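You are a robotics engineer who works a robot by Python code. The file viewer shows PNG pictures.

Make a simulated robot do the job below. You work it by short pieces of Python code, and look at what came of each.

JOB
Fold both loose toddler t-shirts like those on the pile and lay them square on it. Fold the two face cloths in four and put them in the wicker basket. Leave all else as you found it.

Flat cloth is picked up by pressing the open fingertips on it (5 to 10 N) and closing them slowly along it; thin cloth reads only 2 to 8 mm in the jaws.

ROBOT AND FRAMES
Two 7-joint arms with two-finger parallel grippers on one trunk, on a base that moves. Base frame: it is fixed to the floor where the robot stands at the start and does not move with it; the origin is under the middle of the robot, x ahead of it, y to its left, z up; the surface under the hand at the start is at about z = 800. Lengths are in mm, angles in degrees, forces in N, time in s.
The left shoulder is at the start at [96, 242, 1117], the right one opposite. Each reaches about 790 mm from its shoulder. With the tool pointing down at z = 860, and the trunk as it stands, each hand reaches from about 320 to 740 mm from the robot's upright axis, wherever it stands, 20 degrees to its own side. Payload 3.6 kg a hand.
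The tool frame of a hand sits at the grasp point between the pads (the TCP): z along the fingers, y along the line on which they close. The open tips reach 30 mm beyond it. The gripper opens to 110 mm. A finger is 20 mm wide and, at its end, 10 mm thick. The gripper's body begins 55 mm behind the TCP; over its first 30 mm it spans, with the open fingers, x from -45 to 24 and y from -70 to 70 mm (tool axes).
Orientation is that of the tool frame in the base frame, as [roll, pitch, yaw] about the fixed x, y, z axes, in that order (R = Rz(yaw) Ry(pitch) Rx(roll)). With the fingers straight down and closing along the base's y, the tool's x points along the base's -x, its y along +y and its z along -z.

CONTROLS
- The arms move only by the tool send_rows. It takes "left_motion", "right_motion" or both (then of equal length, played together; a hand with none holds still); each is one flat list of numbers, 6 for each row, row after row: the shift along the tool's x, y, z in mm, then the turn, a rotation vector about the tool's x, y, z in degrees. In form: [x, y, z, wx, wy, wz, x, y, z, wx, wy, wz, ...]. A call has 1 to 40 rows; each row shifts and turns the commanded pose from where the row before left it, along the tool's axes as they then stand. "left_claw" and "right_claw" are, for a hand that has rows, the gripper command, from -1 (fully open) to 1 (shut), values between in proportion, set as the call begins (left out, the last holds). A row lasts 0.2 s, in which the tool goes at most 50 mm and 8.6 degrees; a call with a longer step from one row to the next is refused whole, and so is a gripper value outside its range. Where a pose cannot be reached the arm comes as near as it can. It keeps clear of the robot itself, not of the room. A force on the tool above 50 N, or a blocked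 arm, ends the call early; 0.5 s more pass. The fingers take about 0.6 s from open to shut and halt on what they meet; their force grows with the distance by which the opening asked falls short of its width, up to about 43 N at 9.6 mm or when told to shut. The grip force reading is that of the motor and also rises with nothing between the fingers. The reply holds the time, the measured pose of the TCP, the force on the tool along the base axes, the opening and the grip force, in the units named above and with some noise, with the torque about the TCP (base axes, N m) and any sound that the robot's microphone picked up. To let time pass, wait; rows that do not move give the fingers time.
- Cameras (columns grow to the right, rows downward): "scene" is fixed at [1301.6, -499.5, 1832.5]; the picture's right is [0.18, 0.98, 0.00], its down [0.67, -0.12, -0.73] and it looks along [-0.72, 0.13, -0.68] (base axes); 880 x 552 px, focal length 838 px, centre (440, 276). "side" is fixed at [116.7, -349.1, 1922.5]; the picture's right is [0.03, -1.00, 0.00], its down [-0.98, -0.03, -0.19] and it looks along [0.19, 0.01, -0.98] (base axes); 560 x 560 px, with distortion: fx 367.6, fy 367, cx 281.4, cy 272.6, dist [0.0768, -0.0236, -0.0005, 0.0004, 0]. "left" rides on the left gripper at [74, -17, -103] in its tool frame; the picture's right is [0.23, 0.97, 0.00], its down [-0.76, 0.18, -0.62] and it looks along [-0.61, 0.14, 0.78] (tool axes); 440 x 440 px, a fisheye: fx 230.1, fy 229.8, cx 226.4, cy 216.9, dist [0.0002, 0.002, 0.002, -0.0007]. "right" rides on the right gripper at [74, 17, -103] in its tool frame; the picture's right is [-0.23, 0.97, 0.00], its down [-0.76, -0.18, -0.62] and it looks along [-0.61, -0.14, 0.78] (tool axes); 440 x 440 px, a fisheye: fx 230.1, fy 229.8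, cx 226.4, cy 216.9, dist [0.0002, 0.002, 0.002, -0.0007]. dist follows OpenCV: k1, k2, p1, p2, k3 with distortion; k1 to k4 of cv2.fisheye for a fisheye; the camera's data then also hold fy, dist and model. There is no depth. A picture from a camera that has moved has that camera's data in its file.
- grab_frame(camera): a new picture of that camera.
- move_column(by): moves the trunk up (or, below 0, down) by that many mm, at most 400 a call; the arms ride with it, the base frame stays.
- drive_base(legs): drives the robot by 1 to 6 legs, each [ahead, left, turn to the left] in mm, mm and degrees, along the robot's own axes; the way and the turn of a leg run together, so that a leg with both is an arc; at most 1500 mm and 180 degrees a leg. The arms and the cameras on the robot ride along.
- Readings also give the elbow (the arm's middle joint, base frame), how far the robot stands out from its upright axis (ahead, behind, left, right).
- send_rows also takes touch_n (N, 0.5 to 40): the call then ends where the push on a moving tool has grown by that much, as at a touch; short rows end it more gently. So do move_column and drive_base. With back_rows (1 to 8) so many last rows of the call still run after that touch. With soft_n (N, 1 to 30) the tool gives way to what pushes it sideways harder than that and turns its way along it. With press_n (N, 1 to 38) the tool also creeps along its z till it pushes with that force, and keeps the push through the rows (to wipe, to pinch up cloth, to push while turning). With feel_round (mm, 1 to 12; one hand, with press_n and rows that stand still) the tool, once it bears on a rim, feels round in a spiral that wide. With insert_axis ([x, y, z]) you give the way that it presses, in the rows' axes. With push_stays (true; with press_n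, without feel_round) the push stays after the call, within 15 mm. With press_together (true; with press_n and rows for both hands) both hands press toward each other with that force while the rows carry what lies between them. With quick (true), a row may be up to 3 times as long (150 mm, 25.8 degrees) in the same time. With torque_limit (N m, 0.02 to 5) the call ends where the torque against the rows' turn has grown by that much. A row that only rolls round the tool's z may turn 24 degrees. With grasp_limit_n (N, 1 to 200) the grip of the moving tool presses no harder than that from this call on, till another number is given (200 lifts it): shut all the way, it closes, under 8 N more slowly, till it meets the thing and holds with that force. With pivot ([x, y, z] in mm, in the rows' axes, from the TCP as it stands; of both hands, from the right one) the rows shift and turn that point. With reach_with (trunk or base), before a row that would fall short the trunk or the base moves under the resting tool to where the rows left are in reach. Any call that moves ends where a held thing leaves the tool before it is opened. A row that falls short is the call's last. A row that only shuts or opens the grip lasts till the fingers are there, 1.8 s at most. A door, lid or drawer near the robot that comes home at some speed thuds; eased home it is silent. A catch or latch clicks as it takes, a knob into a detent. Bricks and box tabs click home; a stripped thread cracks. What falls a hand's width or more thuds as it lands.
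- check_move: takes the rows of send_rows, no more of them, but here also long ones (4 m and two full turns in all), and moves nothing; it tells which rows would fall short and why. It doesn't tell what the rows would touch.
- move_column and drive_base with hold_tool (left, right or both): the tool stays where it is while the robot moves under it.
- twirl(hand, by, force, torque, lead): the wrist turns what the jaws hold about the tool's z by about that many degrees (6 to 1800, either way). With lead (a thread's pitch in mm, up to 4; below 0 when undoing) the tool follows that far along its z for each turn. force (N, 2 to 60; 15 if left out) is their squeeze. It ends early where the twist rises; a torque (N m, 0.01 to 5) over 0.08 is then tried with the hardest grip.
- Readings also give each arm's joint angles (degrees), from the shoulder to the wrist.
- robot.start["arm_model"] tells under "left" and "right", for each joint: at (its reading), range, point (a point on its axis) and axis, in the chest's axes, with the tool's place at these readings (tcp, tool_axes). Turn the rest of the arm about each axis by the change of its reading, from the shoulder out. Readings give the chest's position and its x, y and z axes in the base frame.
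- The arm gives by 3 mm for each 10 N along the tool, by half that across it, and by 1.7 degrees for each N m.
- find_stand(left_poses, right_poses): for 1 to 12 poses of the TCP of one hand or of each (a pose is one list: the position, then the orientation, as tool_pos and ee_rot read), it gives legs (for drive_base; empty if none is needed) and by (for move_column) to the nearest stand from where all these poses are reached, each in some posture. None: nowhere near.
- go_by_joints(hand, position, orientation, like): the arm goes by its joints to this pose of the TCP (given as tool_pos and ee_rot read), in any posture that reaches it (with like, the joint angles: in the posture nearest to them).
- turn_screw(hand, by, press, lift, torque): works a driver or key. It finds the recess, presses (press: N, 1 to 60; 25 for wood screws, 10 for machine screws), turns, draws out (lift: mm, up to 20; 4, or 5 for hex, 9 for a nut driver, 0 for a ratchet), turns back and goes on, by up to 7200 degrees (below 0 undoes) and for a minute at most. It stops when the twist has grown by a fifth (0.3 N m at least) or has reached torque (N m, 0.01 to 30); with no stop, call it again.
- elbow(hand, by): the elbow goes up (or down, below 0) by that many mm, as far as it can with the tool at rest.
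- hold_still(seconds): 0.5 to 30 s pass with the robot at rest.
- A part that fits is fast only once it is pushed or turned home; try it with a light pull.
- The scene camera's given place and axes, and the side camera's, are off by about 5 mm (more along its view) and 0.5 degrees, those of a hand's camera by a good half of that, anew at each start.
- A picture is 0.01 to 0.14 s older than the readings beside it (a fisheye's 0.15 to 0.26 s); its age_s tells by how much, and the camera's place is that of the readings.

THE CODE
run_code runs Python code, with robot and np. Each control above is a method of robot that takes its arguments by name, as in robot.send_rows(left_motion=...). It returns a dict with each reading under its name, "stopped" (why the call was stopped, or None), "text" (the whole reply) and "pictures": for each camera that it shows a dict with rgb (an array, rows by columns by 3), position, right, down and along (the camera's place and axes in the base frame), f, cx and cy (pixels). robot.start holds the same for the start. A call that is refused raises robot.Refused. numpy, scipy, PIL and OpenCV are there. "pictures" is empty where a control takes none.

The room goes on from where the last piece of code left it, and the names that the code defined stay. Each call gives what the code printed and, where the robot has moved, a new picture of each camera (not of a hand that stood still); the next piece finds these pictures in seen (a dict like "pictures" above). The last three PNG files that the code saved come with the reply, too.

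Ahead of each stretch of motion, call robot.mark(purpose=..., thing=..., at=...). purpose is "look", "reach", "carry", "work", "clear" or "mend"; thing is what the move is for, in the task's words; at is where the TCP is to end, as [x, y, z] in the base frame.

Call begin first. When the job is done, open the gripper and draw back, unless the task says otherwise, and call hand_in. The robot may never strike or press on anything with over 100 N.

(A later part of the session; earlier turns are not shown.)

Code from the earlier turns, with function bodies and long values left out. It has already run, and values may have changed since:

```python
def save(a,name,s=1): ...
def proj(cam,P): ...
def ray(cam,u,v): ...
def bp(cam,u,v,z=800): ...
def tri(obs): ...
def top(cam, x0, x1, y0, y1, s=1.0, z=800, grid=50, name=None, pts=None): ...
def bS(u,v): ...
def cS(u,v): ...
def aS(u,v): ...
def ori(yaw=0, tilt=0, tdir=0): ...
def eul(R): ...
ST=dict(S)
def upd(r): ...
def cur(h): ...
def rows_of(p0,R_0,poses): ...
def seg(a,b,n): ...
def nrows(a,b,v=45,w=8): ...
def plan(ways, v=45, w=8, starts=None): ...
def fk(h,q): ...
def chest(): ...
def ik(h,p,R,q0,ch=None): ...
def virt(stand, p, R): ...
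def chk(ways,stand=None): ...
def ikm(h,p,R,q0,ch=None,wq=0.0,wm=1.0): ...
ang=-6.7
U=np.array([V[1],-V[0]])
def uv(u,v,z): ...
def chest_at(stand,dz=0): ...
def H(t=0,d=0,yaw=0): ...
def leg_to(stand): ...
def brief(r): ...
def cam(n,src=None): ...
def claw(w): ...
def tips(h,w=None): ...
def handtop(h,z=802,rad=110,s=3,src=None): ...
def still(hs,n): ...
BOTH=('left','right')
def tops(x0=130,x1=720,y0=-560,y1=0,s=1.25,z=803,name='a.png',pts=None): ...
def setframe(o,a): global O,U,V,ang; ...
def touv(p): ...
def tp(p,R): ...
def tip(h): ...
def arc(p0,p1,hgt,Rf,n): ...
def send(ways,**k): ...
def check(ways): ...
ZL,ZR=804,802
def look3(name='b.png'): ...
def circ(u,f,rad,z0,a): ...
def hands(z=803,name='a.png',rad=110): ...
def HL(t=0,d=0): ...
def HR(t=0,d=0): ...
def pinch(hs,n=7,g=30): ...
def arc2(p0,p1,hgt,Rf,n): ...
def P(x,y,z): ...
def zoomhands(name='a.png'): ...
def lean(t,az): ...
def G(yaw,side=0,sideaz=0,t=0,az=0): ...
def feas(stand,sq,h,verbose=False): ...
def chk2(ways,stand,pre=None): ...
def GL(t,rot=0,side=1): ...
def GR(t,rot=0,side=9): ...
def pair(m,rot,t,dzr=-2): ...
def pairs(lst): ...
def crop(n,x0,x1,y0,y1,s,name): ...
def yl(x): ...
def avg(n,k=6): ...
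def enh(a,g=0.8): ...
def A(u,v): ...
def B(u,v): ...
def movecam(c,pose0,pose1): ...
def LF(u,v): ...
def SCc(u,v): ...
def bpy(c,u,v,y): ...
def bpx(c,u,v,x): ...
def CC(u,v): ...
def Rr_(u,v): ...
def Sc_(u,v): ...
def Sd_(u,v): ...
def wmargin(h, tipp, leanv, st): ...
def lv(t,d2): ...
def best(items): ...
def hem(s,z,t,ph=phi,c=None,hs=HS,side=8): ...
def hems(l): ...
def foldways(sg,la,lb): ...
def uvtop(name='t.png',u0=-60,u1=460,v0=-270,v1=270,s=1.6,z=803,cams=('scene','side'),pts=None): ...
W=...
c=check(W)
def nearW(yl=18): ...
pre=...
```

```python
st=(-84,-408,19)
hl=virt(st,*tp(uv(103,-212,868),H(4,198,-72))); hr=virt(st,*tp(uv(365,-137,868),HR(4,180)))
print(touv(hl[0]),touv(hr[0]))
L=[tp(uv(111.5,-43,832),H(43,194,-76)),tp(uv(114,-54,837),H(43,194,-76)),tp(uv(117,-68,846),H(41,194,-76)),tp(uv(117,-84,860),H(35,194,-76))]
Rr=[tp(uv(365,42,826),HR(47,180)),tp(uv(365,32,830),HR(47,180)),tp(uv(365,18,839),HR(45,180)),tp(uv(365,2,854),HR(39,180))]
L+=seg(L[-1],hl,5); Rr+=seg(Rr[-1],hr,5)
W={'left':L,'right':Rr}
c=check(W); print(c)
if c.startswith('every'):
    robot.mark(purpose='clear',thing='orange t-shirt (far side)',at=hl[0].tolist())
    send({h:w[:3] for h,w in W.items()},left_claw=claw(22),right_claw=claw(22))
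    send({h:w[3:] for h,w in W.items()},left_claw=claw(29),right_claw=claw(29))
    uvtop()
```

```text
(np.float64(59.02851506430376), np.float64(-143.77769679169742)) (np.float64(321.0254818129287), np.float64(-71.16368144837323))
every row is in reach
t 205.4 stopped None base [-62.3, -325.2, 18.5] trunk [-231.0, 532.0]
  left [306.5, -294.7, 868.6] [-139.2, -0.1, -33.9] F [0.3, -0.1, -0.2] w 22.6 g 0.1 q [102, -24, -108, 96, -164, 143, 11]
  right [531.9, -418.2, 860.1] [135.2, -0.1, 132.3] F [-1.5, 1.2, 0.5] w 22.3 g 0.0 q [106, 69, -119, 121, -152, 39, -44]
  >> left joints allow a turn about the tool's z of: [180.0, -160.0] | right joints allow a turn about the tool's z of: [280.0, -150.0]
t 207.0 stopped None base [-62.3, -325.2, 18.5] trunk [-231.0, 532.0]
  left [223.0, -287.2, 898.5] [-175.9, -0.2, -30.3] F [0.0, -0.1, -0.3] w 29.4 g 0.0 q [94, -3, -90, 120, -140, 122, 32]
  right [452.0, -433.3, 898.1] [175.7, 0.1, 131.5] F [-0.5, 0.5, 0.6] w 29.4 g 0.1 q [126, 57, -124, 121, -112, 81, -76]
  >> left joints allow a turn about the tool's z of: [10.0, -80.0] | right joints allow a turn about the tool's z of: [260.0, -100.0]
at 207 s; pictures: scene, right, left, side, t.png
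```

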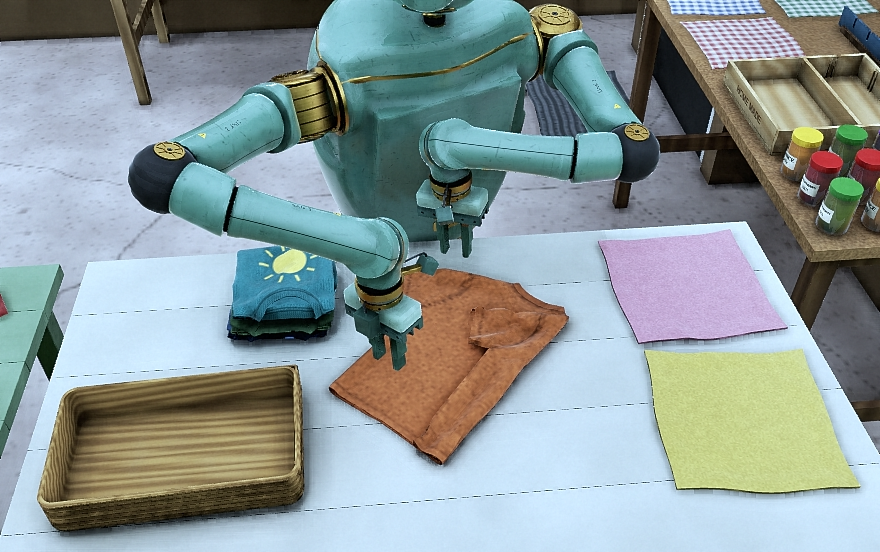

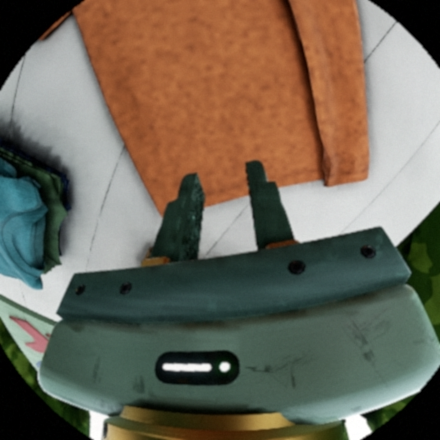

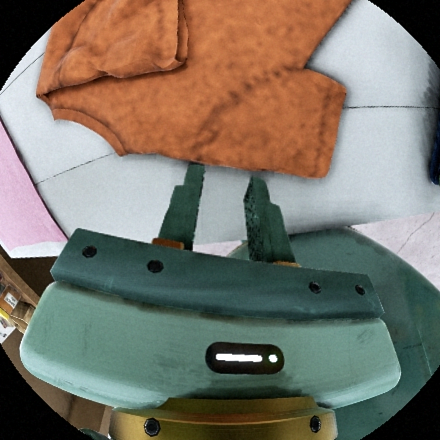

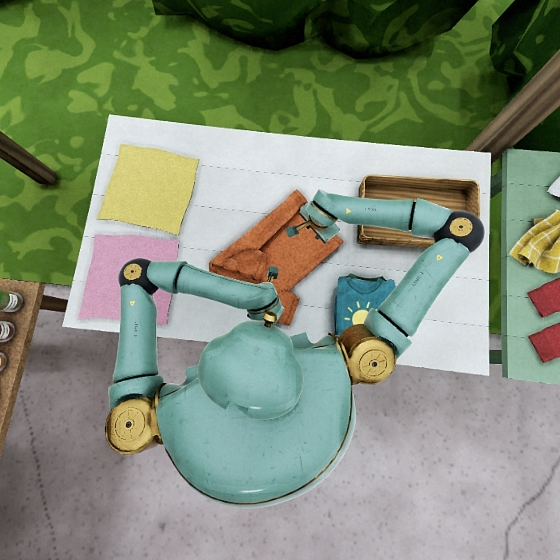

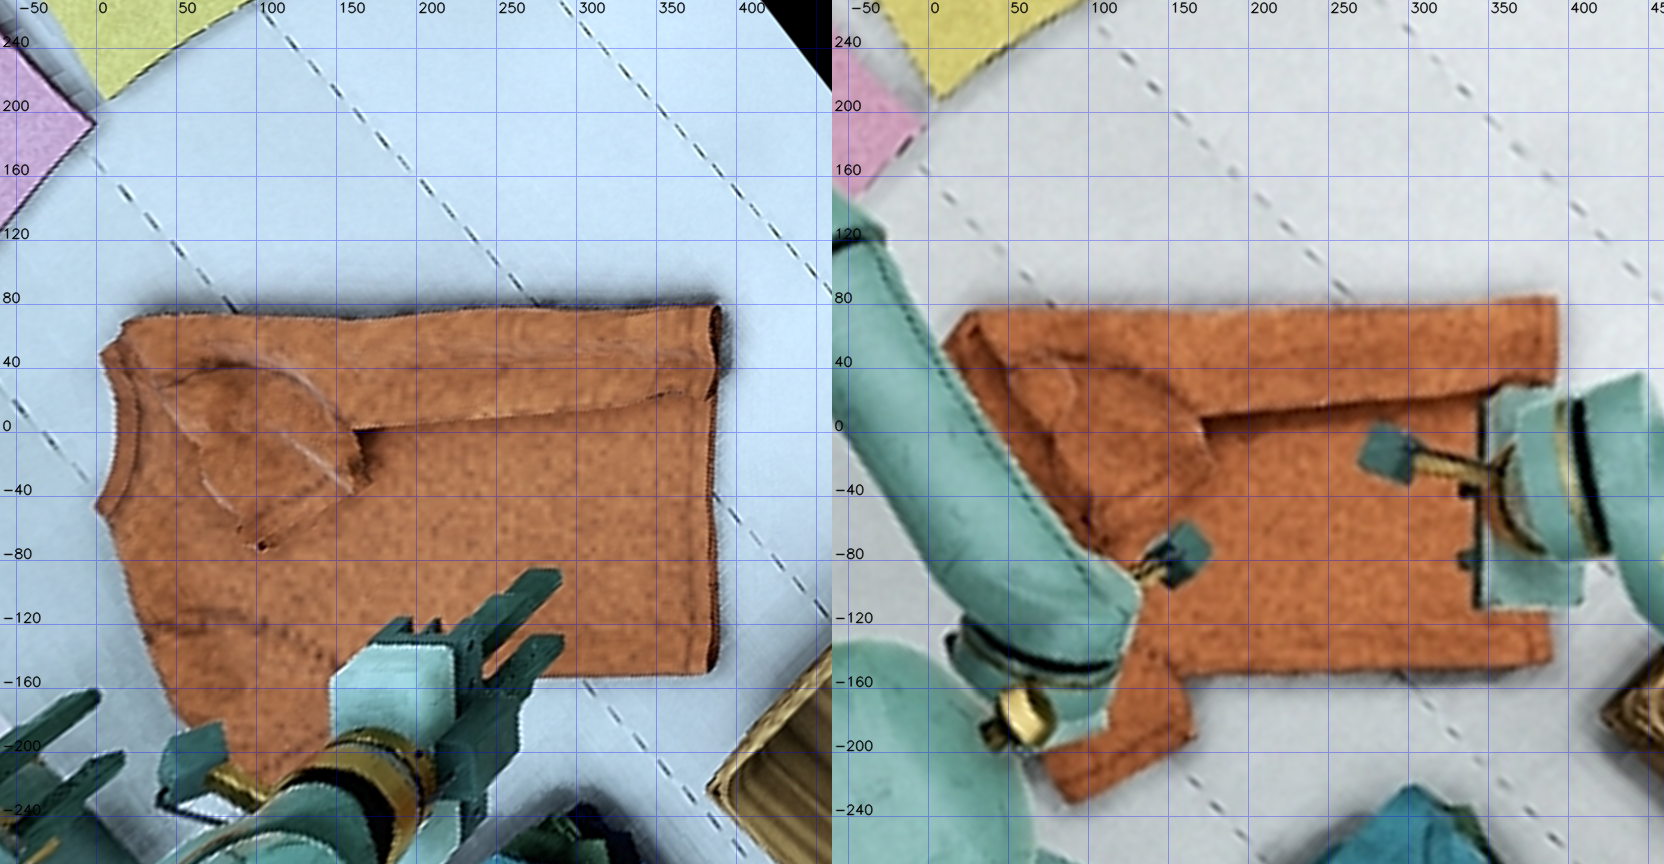

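```python
gl=uv(103,-214,ZL+16); gr=uv(365,-140,ZR+16)
robot.mark(purpose='reach',thing='orange t-shirt (near cuff and hem corner)',at=tp(gl,H(4,198,-72))[0].tolist())
brief(robot.drive_base(legs=[leg_to(st)]))
kw=plan({'left':[tp(gl,H(4,198,-72))],'right':[tp(gr,HR(4,180))]},v=28)
c=robot.check_move(**kw)['text']; print(c)
if c.startswith('every'):
    brief(robot.send_rows(**kw))
    zoomhands(); hands(805,'b.png',60)
```

```text
t 208.5 stopped None base [-84.4, -410.6, 18.8] trunk [-232.0, 531.0]
  left [199.7, -368.3, 898.6] [-175.8, -0.1, -29.8] F [0.0, -0.1, 0.1] w 29.4 g 0.0 q [94, -3, -90, 120, -140, 122, 32]
  right [430.4, -511.7, 898.5] [175.7, 0.1, 132.0] F [-0.6, 0.2, 0.6] w 29.4 g 0.1 q [126, 57, -124, 121, -112, 81, -76]
every row is in reach
t 209.4 stopped None base [-84.4, -410.6, 18.8] trunk [-232.0, 531.0]
  left [198.5, -368.7, 849.8] [-175.8, 0.0, -29.8] F [0.2, -0.5, -0.3] w 29.4 g 0.0 q [89, -3, -97, 119, -145, 117, 34]
  right [428.6, -512.0, 847.4] [176.0, 0.0, 132.5] F [0.0, 0.6, 0.8] w 29.4 g 0.0 q [119, 56, -125, 120, -117, 75, -72]
  >> left joints allow a turn about the tool's z of: [100.0, -150.0] | right joints allow a turn about the tool's z of: [280.0, -100.0]
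at 209 s; pictures: scene, right, left, side, a.png, b.png
```

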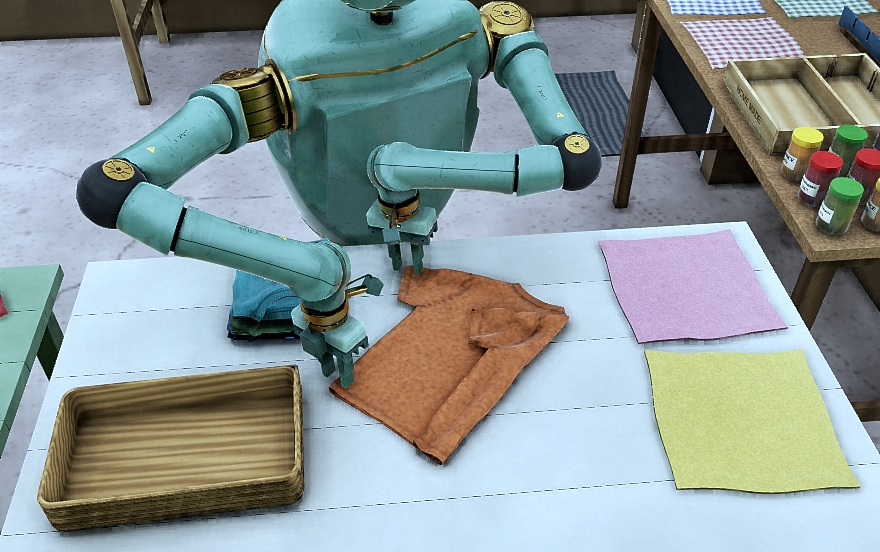

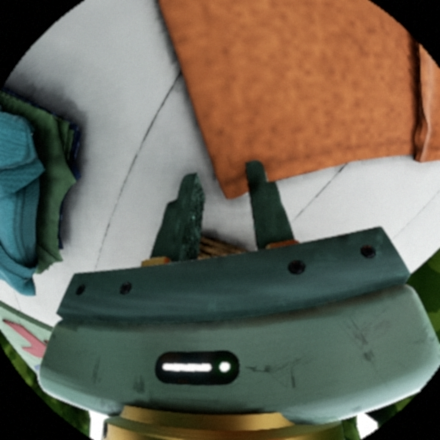

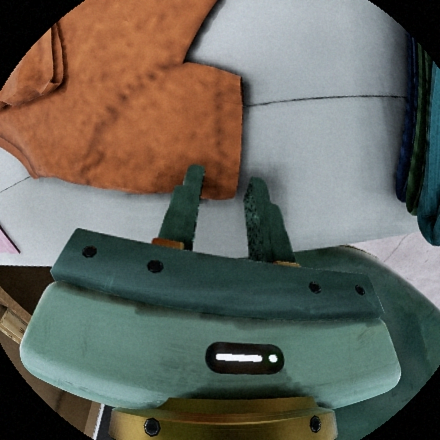

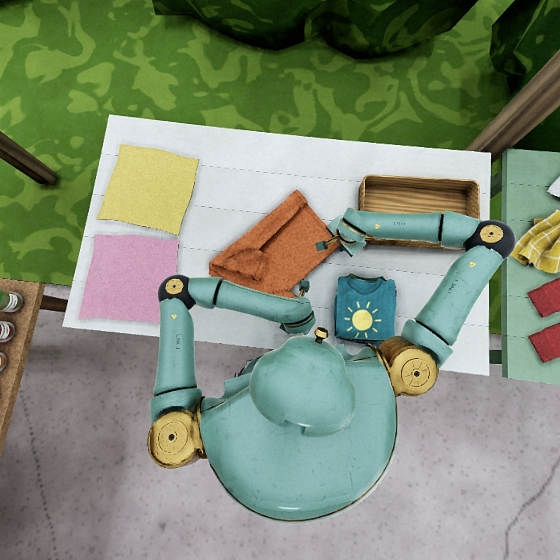

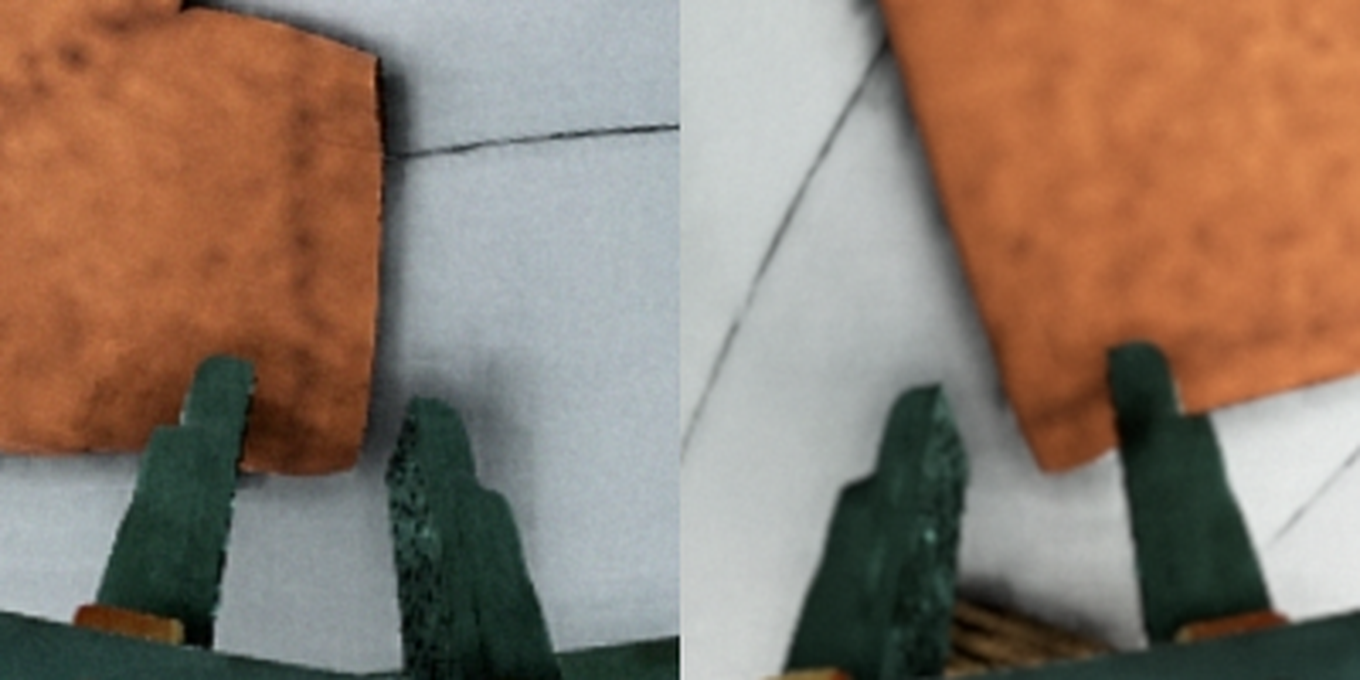

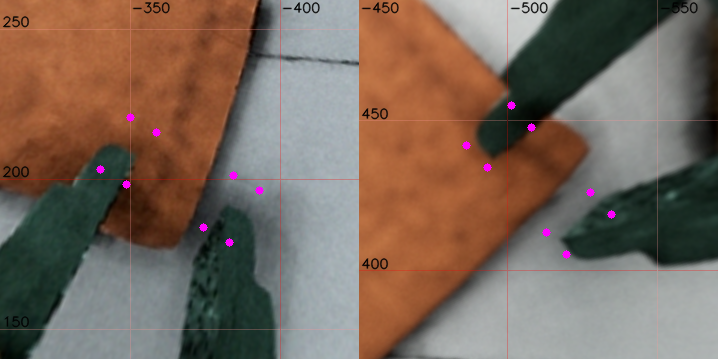

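```python
gl2=uv(103,-214,ZL+2); gr2=uv(365,-139.5,ZR+1)
send({'left':[tp(gl2,H(4,198,-72))],'right':[tp(gr2,HR(4,180))]})
pinch(BOTH)
zoomhands(); uvtop()
print(touv(tip('left')),tip('left')[2],touv(tip('right')),tip('right')[2])
```

```text
t 210.1 stopped None base [-84.4, -410.6, 18.8] trunk [-232.0, 531.0]
  left [199.2, -368.4, 835.8] [-176.3, -0.2, -29.8] F [-0.1, 0.0, 0.2] w 29.4 g 0.1 q [88, -2, -98, 118, -146, 115, 34]
  right [430.4, -513.4, 833.3] [176.1, 0.0, 132.0] F [-0.7, 0.3, 0.7] w 29.4 g 0.1 q [116, 55, -125, 119, -118, 73, -71]
  >> left joints allow a turn about the tool's z of: [110.0, -150.0] | right joints allow a turn about the tool's z of: [280.0, -110.0]
t 210.7 stopped None base [-84.4, -410.6, 18.8] trunk [-232.0, 531.0]
  left [198.8, -368.4, 833.6] [-176.3, -0.3, -29.8] F [0.1, 1.1, 6.7] w 29.4 g 0.1 q [88, -2, -98, 118, -146, 115, 34]
  right [430.5, -512.6, 831.6] [176.0, 0.0, 132.0] F [-0.6, -1.2, 5.1] w 29.4 g 0.1 q [116, 55, -125, 118, -118, 73, -70]
  >> left joints allow a turn about the tool's z of: [110.0, -150.0] | right joints allow a turn about the tool's z of: [280.0, -110.0]
t 213.0 stopped None base [-84.4, -410.6, 18.8] trunk [-232.0, 531.0]
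  left [198.9, -368.4, 833.9] [-176.1, -0.2, -29.6] F [0.0, 0.1, 5.7] w 3.1 g 27.2 q [88, -2, -98, 118, -146, 115, 35]
  right [430.6, -512.1, 832.1] [175.9, 0.1, 132.2] F [-0.3, 1.1, 8.5] w 2.5 g 26.3 q [116, 55, -125, 118, -118, 73, -71]
  >> left joints allow a turn about the tool's z of: [110.0, -150.0] | right joints allow a turn about the tool's z of: [280.0, -100.0]
(np.float64(102.78560958563358), np.float64(-213.76023502359996)) 803.9696539819531 (np.float64(365.4671727077924), np.float64(-138.4681460040908)) 802.1768220877358
at 213 s; pictures: scene, right, left, side, a.png, t.png
```

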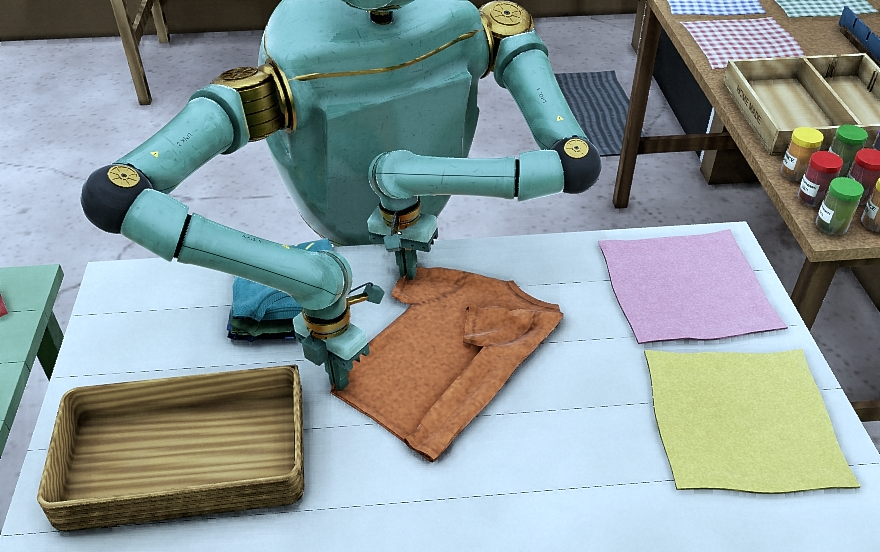

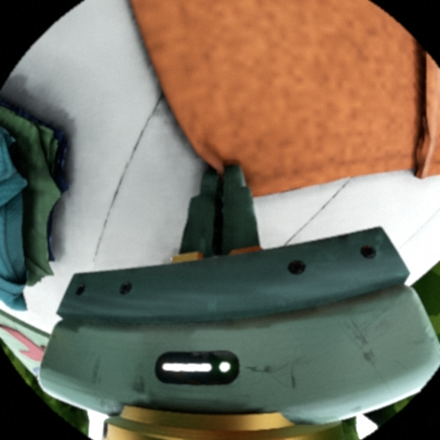

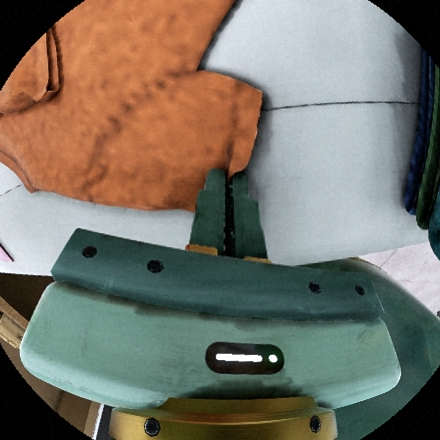

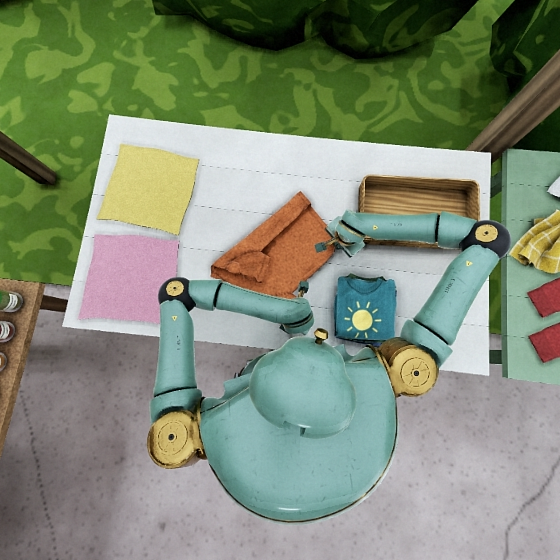

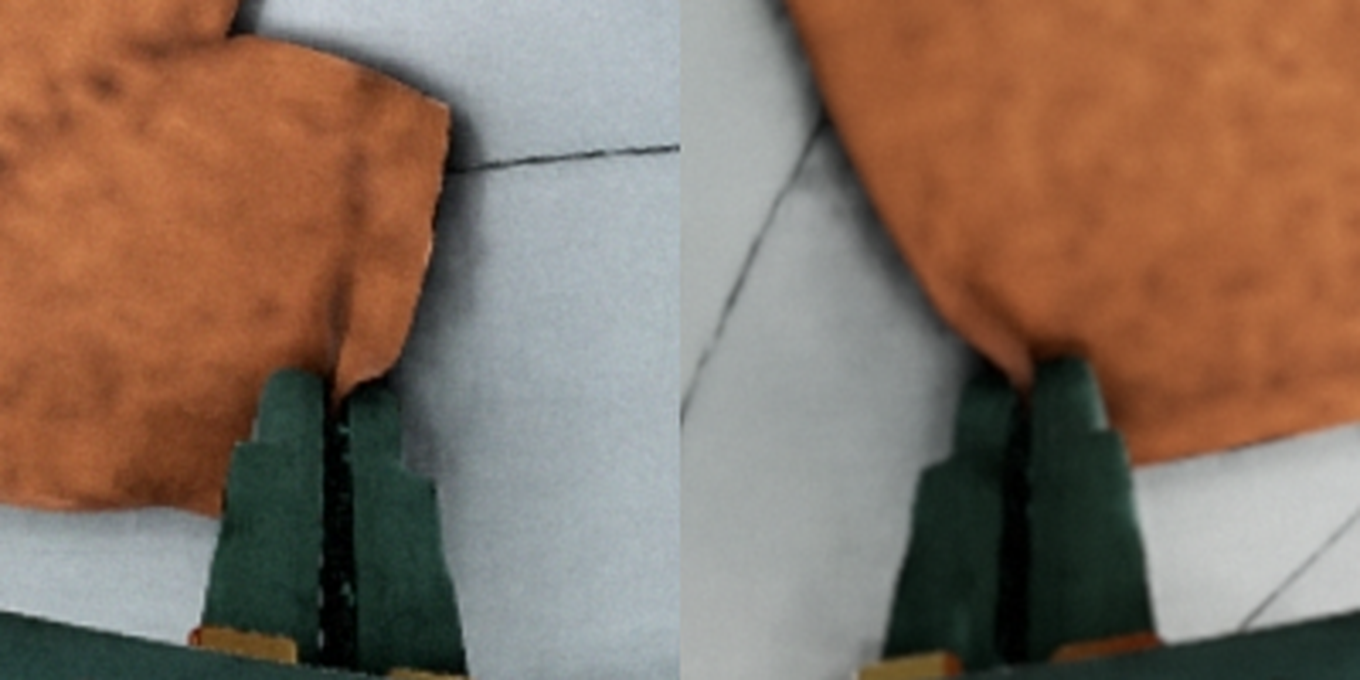

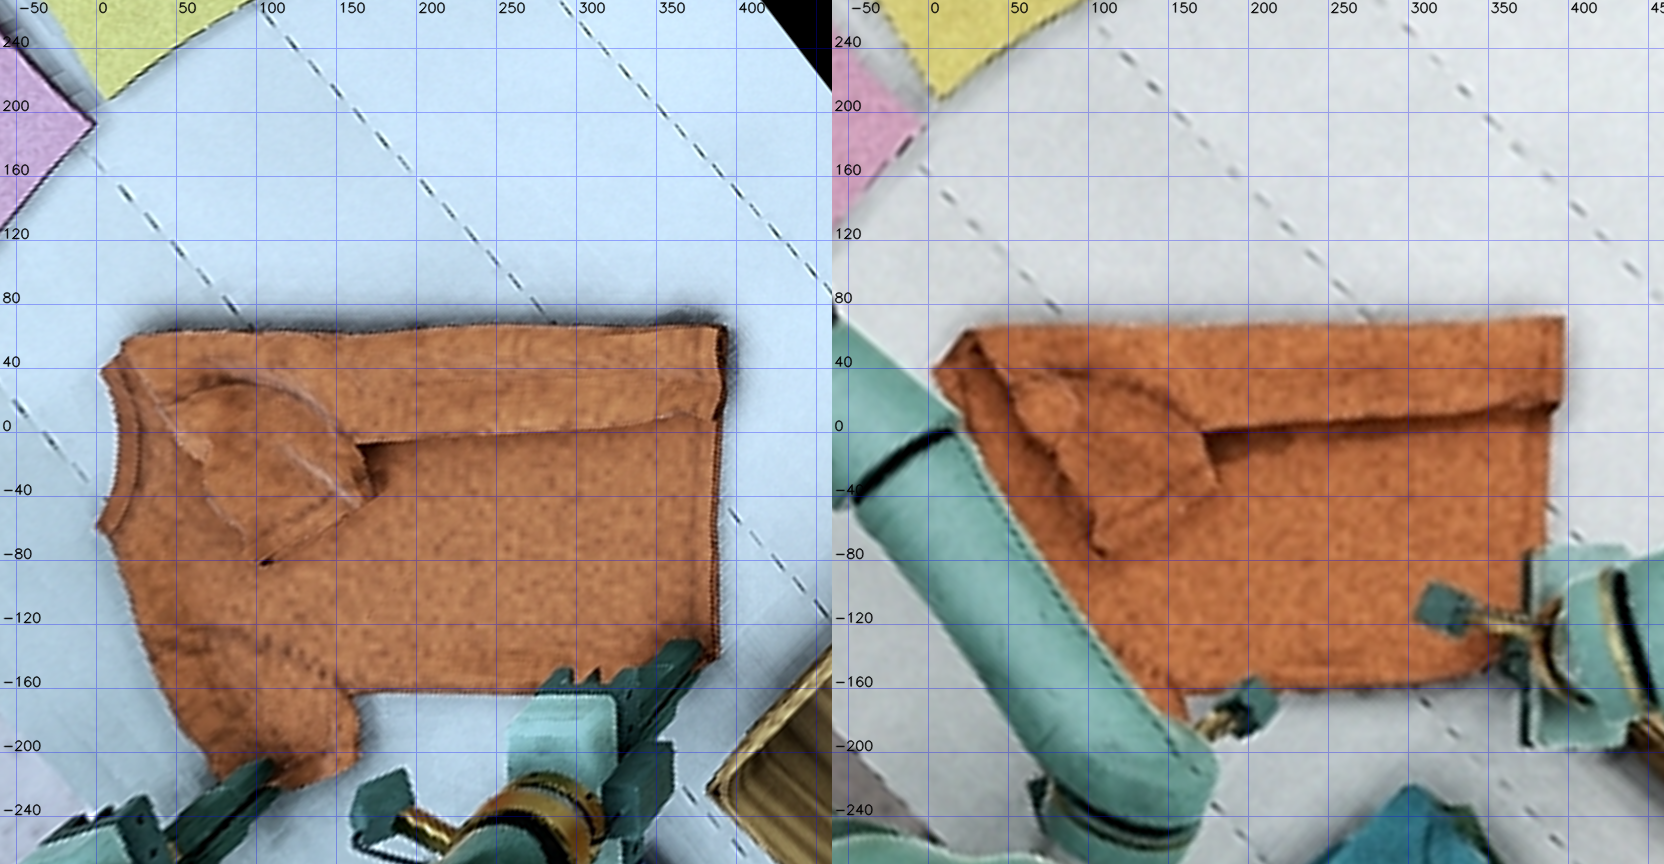

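```python
setframe(uv(1,-11,0)[:2],42.2)
print(touv(tip('left')),touv(tip('right')))
n=12; L=[];Rr=[]
for i in range(1,n+1):
    t=i/n; a=np.radians(180-164*t); b=np.radians(180-151*t)
    pl=uv(102+7*t,-86+(117+4*t)*np.cos(a),804+(116-9*np.sin(np.pi*t))*np.sin(a))
    pr=uv(364.5,-87+(40.5+5*t)*np.cos(b),802+(42+3*t)*np.sin(b))
    yl=18-30*t; le=-4+46*t
    L.append(tp(pl,H(le,yl,-90+yl))); Rr.append(tp(pr,HR(-4+50*t,0)))
    print(np.round(touv(pl)),round(pl[2]),np.round(touv(pr)),round(pr[2]))
W={'left':L,'right':Rr}
c=check(W); print(c)
if c.startswith('every'):
    robot.mark(purpose='work',thing='orange t-shirt (fold near side in)',at=L[-1][0].tolist())
    send(W); uvtop(); crop('scene',330,600,250,480,4,'a.png')
```

```text
(np.float64(101.78560958563357), np.float64(-202.76023502359996)) (np.float64(364.4671727077924), np.float64(-127.4681460040908))
[ 103. -200.] 831 [ 364. -127.] 811
[ 103. -191.] 855 [ 364. -124.] 820
[ 104. -175.] 876 [ 364. -120.] 828
[ 104. -154.] 892 [ 364. -114.] 835
[ 105. -130.] 904 [ 364. -106.] 841
[ 105. -103.] 910 [364. -98.] 844
[106. -74.] 911 [364. -88.] 846
[107. -46.] 906 [364. -79.] 845
[107. -21.] 896 [364. -70.] 843
[108.   2.] 881 [364. -61.] 838
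[108.  19.] 860 [364. -53.] 832
[109.  30.] 836 [364. -47.] 824
every row is in reach
t 216.0 stopped None base [-84.5, -410.6, 18.8] trunk [-232.0, 531.0]
  left [396.1, -206.1, 855.2] [137.9, 0.1, -60.0] F [0.7, -0.4, -0.5] w 2.8 g 25.4 q [94, -1, -101, 36, -103, 133, -90]
  right [507.6, -443.3, 841.2] [-134.0, 0.0, 132.2] F [0.2, -0.1, 0.2] w 2.5 g 25.9 q [98, 0, -141, 24, -109, 148, -158]
  >> left joints allow a turn about the tool's z of: [80.0, -270.0] | right joints allow a turn about the tool's z of: [340.0, -10.0]
at 216 s; pictures: scene, right, left, side, t.png, a.png
```

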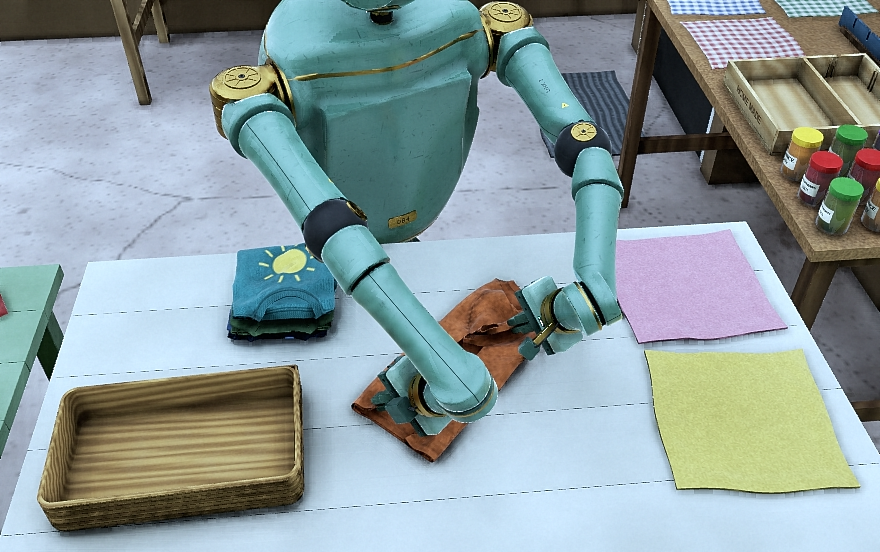

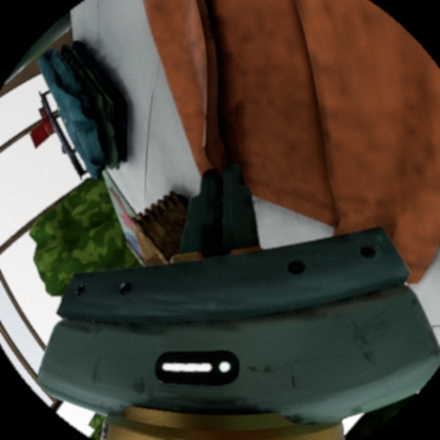

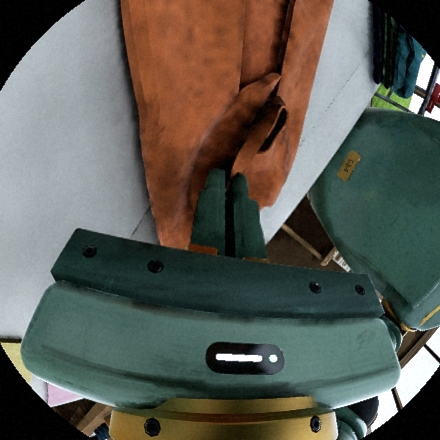

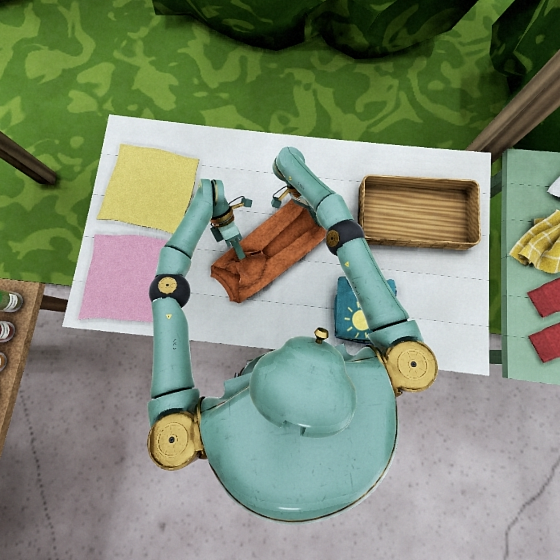

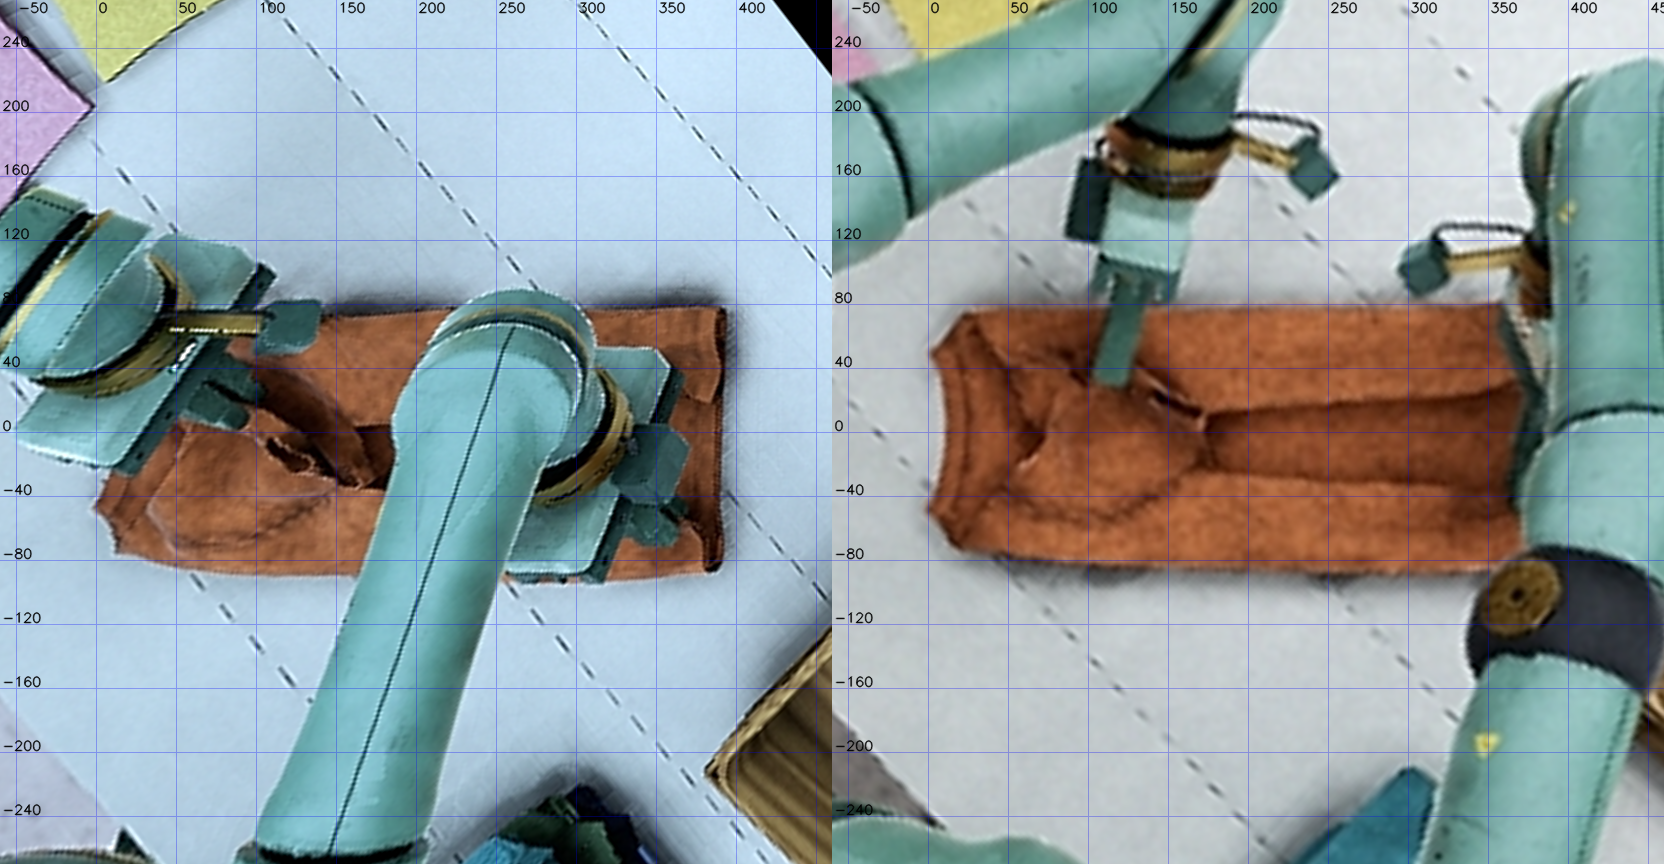

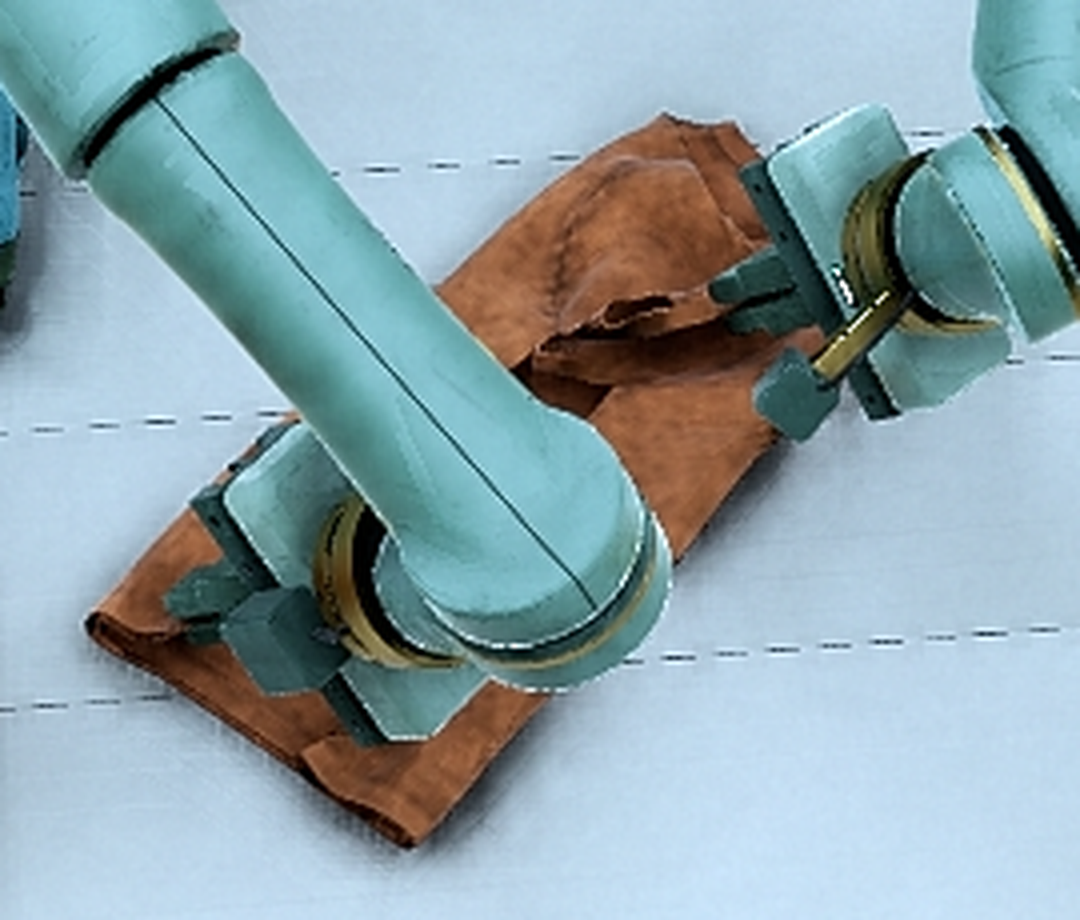

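```python
def HLf(t,side=1): return G(180+ang,side,ang,t,ang-90)
def HRf(t,side=8): return G(180+ang,side,ang+180,t,ang-90)
def lvec(R): return -R.apply([0,0,1])
def items(u,z,t,hs=63): return [('left',uv(u,hs,z),lvec(HLf(t))),('right',uv(u,-hs,z),lvec(HRf(t)))]
res=[]
for D in (40,70,100):
  for Ld in (150,200,255):
    for hd in range(-35,1,5):
        xs,ys=np.meshgrid(np.arange(-200,-30,10),np.arange(-520,-200,10)); S2=np.stack([xs.ravel(),ys.ravel(),np.full(xs.size,hd)],1).astype(float)
        S2=S2[(126+0.0773*S2[:,1])-S2[:,0]>=165]
        S1=S2.copy(); S1[:,:2]-=Ld*U
        m1=np.min([wmargin(h,p,l,S1) for h,p,l in items(20,804,-8)+items(47-D,922,17)],0)
        m2=np.min([wmargin(h,p,l,S2) for h,p,l in items(350-D,840,36)+items(358-D,804,15)+items(385-D,880,25)],0)
        m=np.minimum(m1,m2); i=np.argmax(m); res.append((round(m[i]),D,Ld,hd,S1[i].round().tolist(),S2[i].tolist()))
for r in sorted(res,reverse=True)[:25]: print(r)
print(ST['stands out (ahead, behind, left, right)'] if 'stands out (ahead, behind, left, right)' in ST else [k for k in ST if 'stand' in k])
```

```text
(41, 100, 255, -15, [-241.0, -191.0, -15.0], [-70.0, -380.0, -15.0])
(41, 100, 255, -20, [-241.0, -141.0, -20.0], [-70.0, -330.0, -20.0])
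(38, 100, 255, -25, [-231.0, -81.0, -25.0], [-60.0, -270.0, -25.0])
(38, 100, 200, -25, [-194.0, -122.0, -25.0], [-60.0, -270.0, -25.0])
(38, 100, 150, -25, [-161.0, -159.0, -25.0], [-60.0, -270.0, -25.0])
(37, 100, 200, -20, [-204.0, -172.0, -20.0], [-70.0, -320.0, -20.0])
(33, 100, 200, -15, [-204.0, -212.0, -15.0], [-70.0, -360.0, -15.0])
(30, 100, 150, -20, [-171.0, -199.0, -20.0], [-70.0, -310.0, -20.0])
(28, 100, 255, -10, [-251.0, -241.0, -10.0], [-80.0, -430.0, -10.0])
(23, 100, 150, -15, [-171.0, -239.0, -15.0], [-70.0, -350.0, -15.0])
(23, 70, 255, -20, [-241.0, -161.0, -20.0], [-70.0, -350.0, -20.0])
(22, 70, 255, -15, [-241.0, -211.0, -15.0], [-70.0, -400.0, -15.0])
(21, 100, 200, -10, [-214.0, -262.0, -10.0], [-80.0, -410.0, -10.0])
(20, 100, 255, -5, [-251.0, -291.0, -5.0], [-80.0, -480.0, -5.0])
(18, 100, 255, -30, [-231.0, -21.0, -30.0], [-60.0, -210.0, -30.0])
(18, 100, 200, -30, [-194.0, -62.0, -30.0], [-60.0, -210.0, -30.0])
(18, 100, 150, -30, [-161.0, -99.0, -30.0], [-60.0, -210.0, -30.0])
(18, 70, 200, -20, [-204.0, -192.0, -20.0], [-70.0, -340.0, -20.0])
(14, 70, 200, -15, [-204.0, -232.0, -15.0], [-70.0, -380.0, -15.0])
(13, 100, 150, -10, [-171.0, -279.0, -10.0], [-70.0, -390.0, -10.0])
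(13, 70, 255, -25, [-231.0, -81.0, -25.0], [-60.0, -270.0, -25.0])
(13, 70, 200, -25, [-194.0, -122.0, -25.0], [-60.0, -270.0, -25.0])
(13, 70, 150, -25, [-161.0, -159.0, -25.0], [-60.0, -270.0, -25.0])
(11, 70, 150, -20, [-171.0, -219.0, -20.0], [-70.0, -330.0, -20.0])
(9, 70, 255, -10, [-251.0, -261.0, -10.0], [-80.0, -450.0, -10.0])
['stands out']
at 216 s; pictures: none, as the robot has not moved
```

```python
def sp(u,z,t,hs=63,vc=0,sl=1,sr=8): return tp(uv(u,vc+hs,z),HLf(t,sl)),tp(uv(u,vc-hs,z-2),HRf(t,sr))
def sps(l): pp=[sp(*a) for a in l]; return {'left':[a for a,b in pp],'right':[b for a,b in pp]}
S1=(-204,-175,-20); S2=(-204+200*U[0],-175+200*U[1],-20); print(S2)
hl,hr=[virt(S1,*x) for x in sp(20,880,-8)]
L=[tp(uv(109.5,33,836),H(41,-12,-102)),tp(uv(110,35,839),H(40,-12,-102)),tp(uv(112,46,844),H(38,-12,-102)),tp(uv(115,62,852),H(34,-12,-102)),tp(uv(116,78,868),H(27,-12,-100))]
Rr=[tp(uv(364.5,-41,823),HR(43,0)),tp(uv(364.5,-39,826),HR(42,0)),tp(uv(364.5,-29,830),HR(40,0)),tp(uv(364.5,-15,839),HR(36,0)),tp(uv(362,1,856),HR(29,0))]
print(np.round(hl[0]),np.round(hr[0]),(L[-1][1].inv()*hl[1]).as_rotvec(degrees=True),(Rr[-1][1].inv()*hr[1]).as_rotvec(degrees=True))
pre={'left':L+[hl],'right':Rr+[hr]}
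print(check(pre))
print(chk2(sps([(20,820,-8),(20,804,-8),(-10,860,0),(-43,922,17)]),S1,pre))
pre2={h:pre[h]+[virt(S1,*sp(-43,922,17)[i])] for i,h in enumerate(('left','right'))}
print(chk2(sps([(157,922,17),(220,900,27),(260,840,36),(300,880,30),(268,850,15),(268,804,15),(230,1040,10)]),S2,pre2))
```

```text
(np.float64(-69.65588213540195), np.float64(-323.16091925735), -20)
[307. -30. 910.] [ 287. -159.  907.] [   6.32889258   41.75040517 -132.59223122] [-38.06035922  16.69409613  48.78165729]
every row is in reach
every row is in reach
every row is in reach
at 216 s; pictures: scene, side
```

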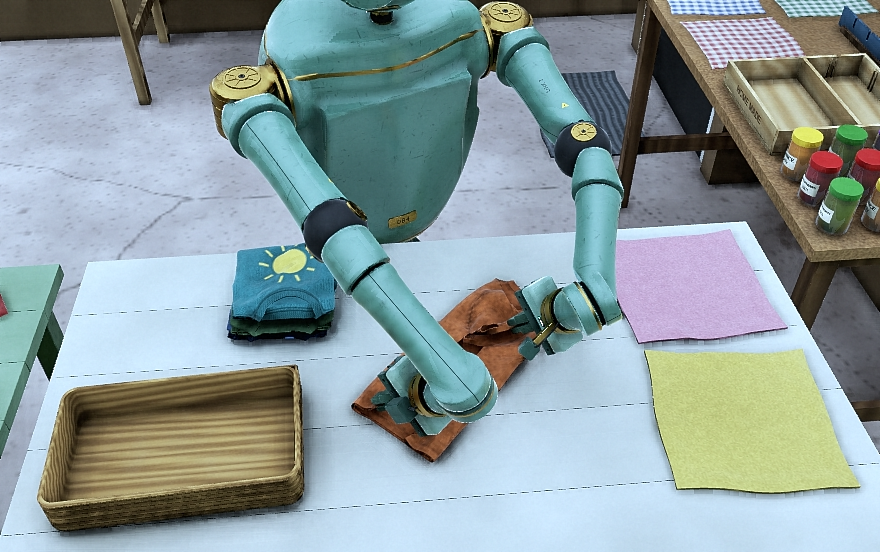

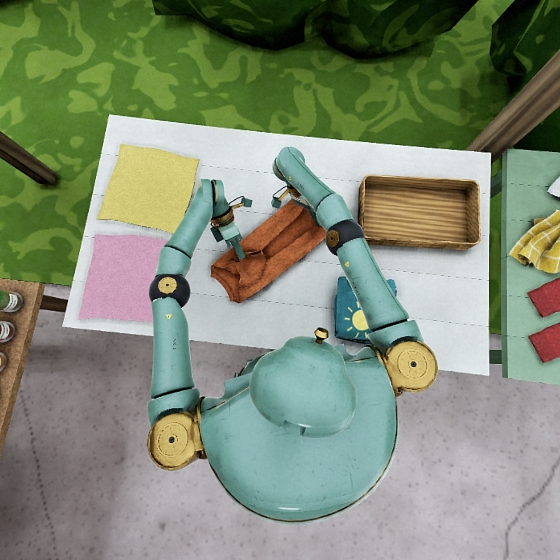

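```python
send({'left':L[:1],'right':Rr[:1]})
robot.mark(purpose='clear',thing='orange t-shirt (near side)',at=L[-1][0].tolist())
send({'left':L[1:4],'right':Rr[1:4]},left_claw=claw(22),right_claw=claw(22))
robot.mark(purpose='reach',thing='orange t-shirt (shoulders)',at=sp(20,820,-8)[0][0].tolist())
ml=seg(L[-1],hl,4)[0]; mr=seg(Rr[-1],hr,4)[0]
ml=(ml[0]+[0,0,18],ml[1]); mr=(mr[0]+[0,0,24],mr[1])
kw=plan({'left':[L[-1],ml,hl],'right':[Rr[-1],mr,hr]},w=8.4)
c=robot.check_move(**kw)['text']; print(c,len(kw['left_motion'])//6)
if c.startswith('every'):
    brief(robot.send_rows(**kw,left_claw=claw(30),right_claw=claw(30)))
    uvtop('a.png')
    brief(robot.drive_base(legs=[leg_to(S1)]))
    uvtop()
```

```text
t 216.9 stopped None base [-84.4, -410.6, 18.8] trunk [-232.0, 531.0]
  left [397.0, -203.6, 858.2] [138.9, -0.1, -59.9] F [0.0, -0.6, -0.2] w 2.8 g 25.8 q [94, 1, -100, 39, -104, 131, -88]
  right [511.3, -438.5, 845.5] [-136.7, -0.2, 132.0] F [0.4, -0.4, 0.2] w 2.5 g 26.2 q [100, 2, -136, 29, -108, 143, -150]
  >> left joints allow a turn about the tool's z of: [80.0, -280.0] | right joints allow a turn about the tool's z of: [330.0, -20.0]
t 218.0 stopped None base [-84.5, -410.6, 18.8] trunk [-232.0, 531.0]
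  left [419.9, -190.4, 876.7] [145.8, 0.1, -59.9] F [-0.1, -0.5, -0.6] w 21.7 g 0.0 q [98, 0, -101, 38, -105, 129, -87]
  right [529.0, -423.7, 863.1] [-144.1, 0.1, 132.0] F [0.0, 0.1, 0.0] w 22.3 g 0.0 q [103, 4, -130, 31, -106, 135, -143]
  >> left joints allow a turn about the tool's z of: [80.0, -270.0] | right joints allow a turn about the tool's z of: [330.0, -30.0]
every row is in reach 19
t 222.4 stopped None base [-84.4, -410.6, 18.8] trunk [-232.0, 531.0]
  left [306.1, -30.9, 909.1] [171.7, 1.1, 80.9] F [0.2, 0.0, 0.1] w 29.8 g 0.0 q [85, 54, -71, 115, -137, 110, 85]
  right [286.0, -160.3, 906.8] [171.7, -7.8, 82.2] F [-0.2, 0.2, 0.7] w 30.4 g 0.0 q [102, -6, -93, 92, -135, 104, 3]
  >> left joints allow a turn about the tool's z of: [270.0, -100.0] | right joints allow a turn about the tool's z of: [180.0, -180.0]
t 224.8 stopped None base [-207.4, -171.5, -19.0] trunk [-231.0, 532.0]
  left [335.7, -115.2, 909.2] [171.7, 1.1, 43.1] F [0.3, -0.2, -0.2] w 29.8 g 0.0 q [85, 54, -71, 115, -136, 110, 85]
  right [239.1, -205.0, 907.1] [171.8, -7.8, 44.3] F [-0.5, 0.6, 0.5] w 30.4 g 0.0 q [102, -6, -93, 92, -135, 104, 3]
at 225 s; pictures: scene, right, left, side, a.png, t.png
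```

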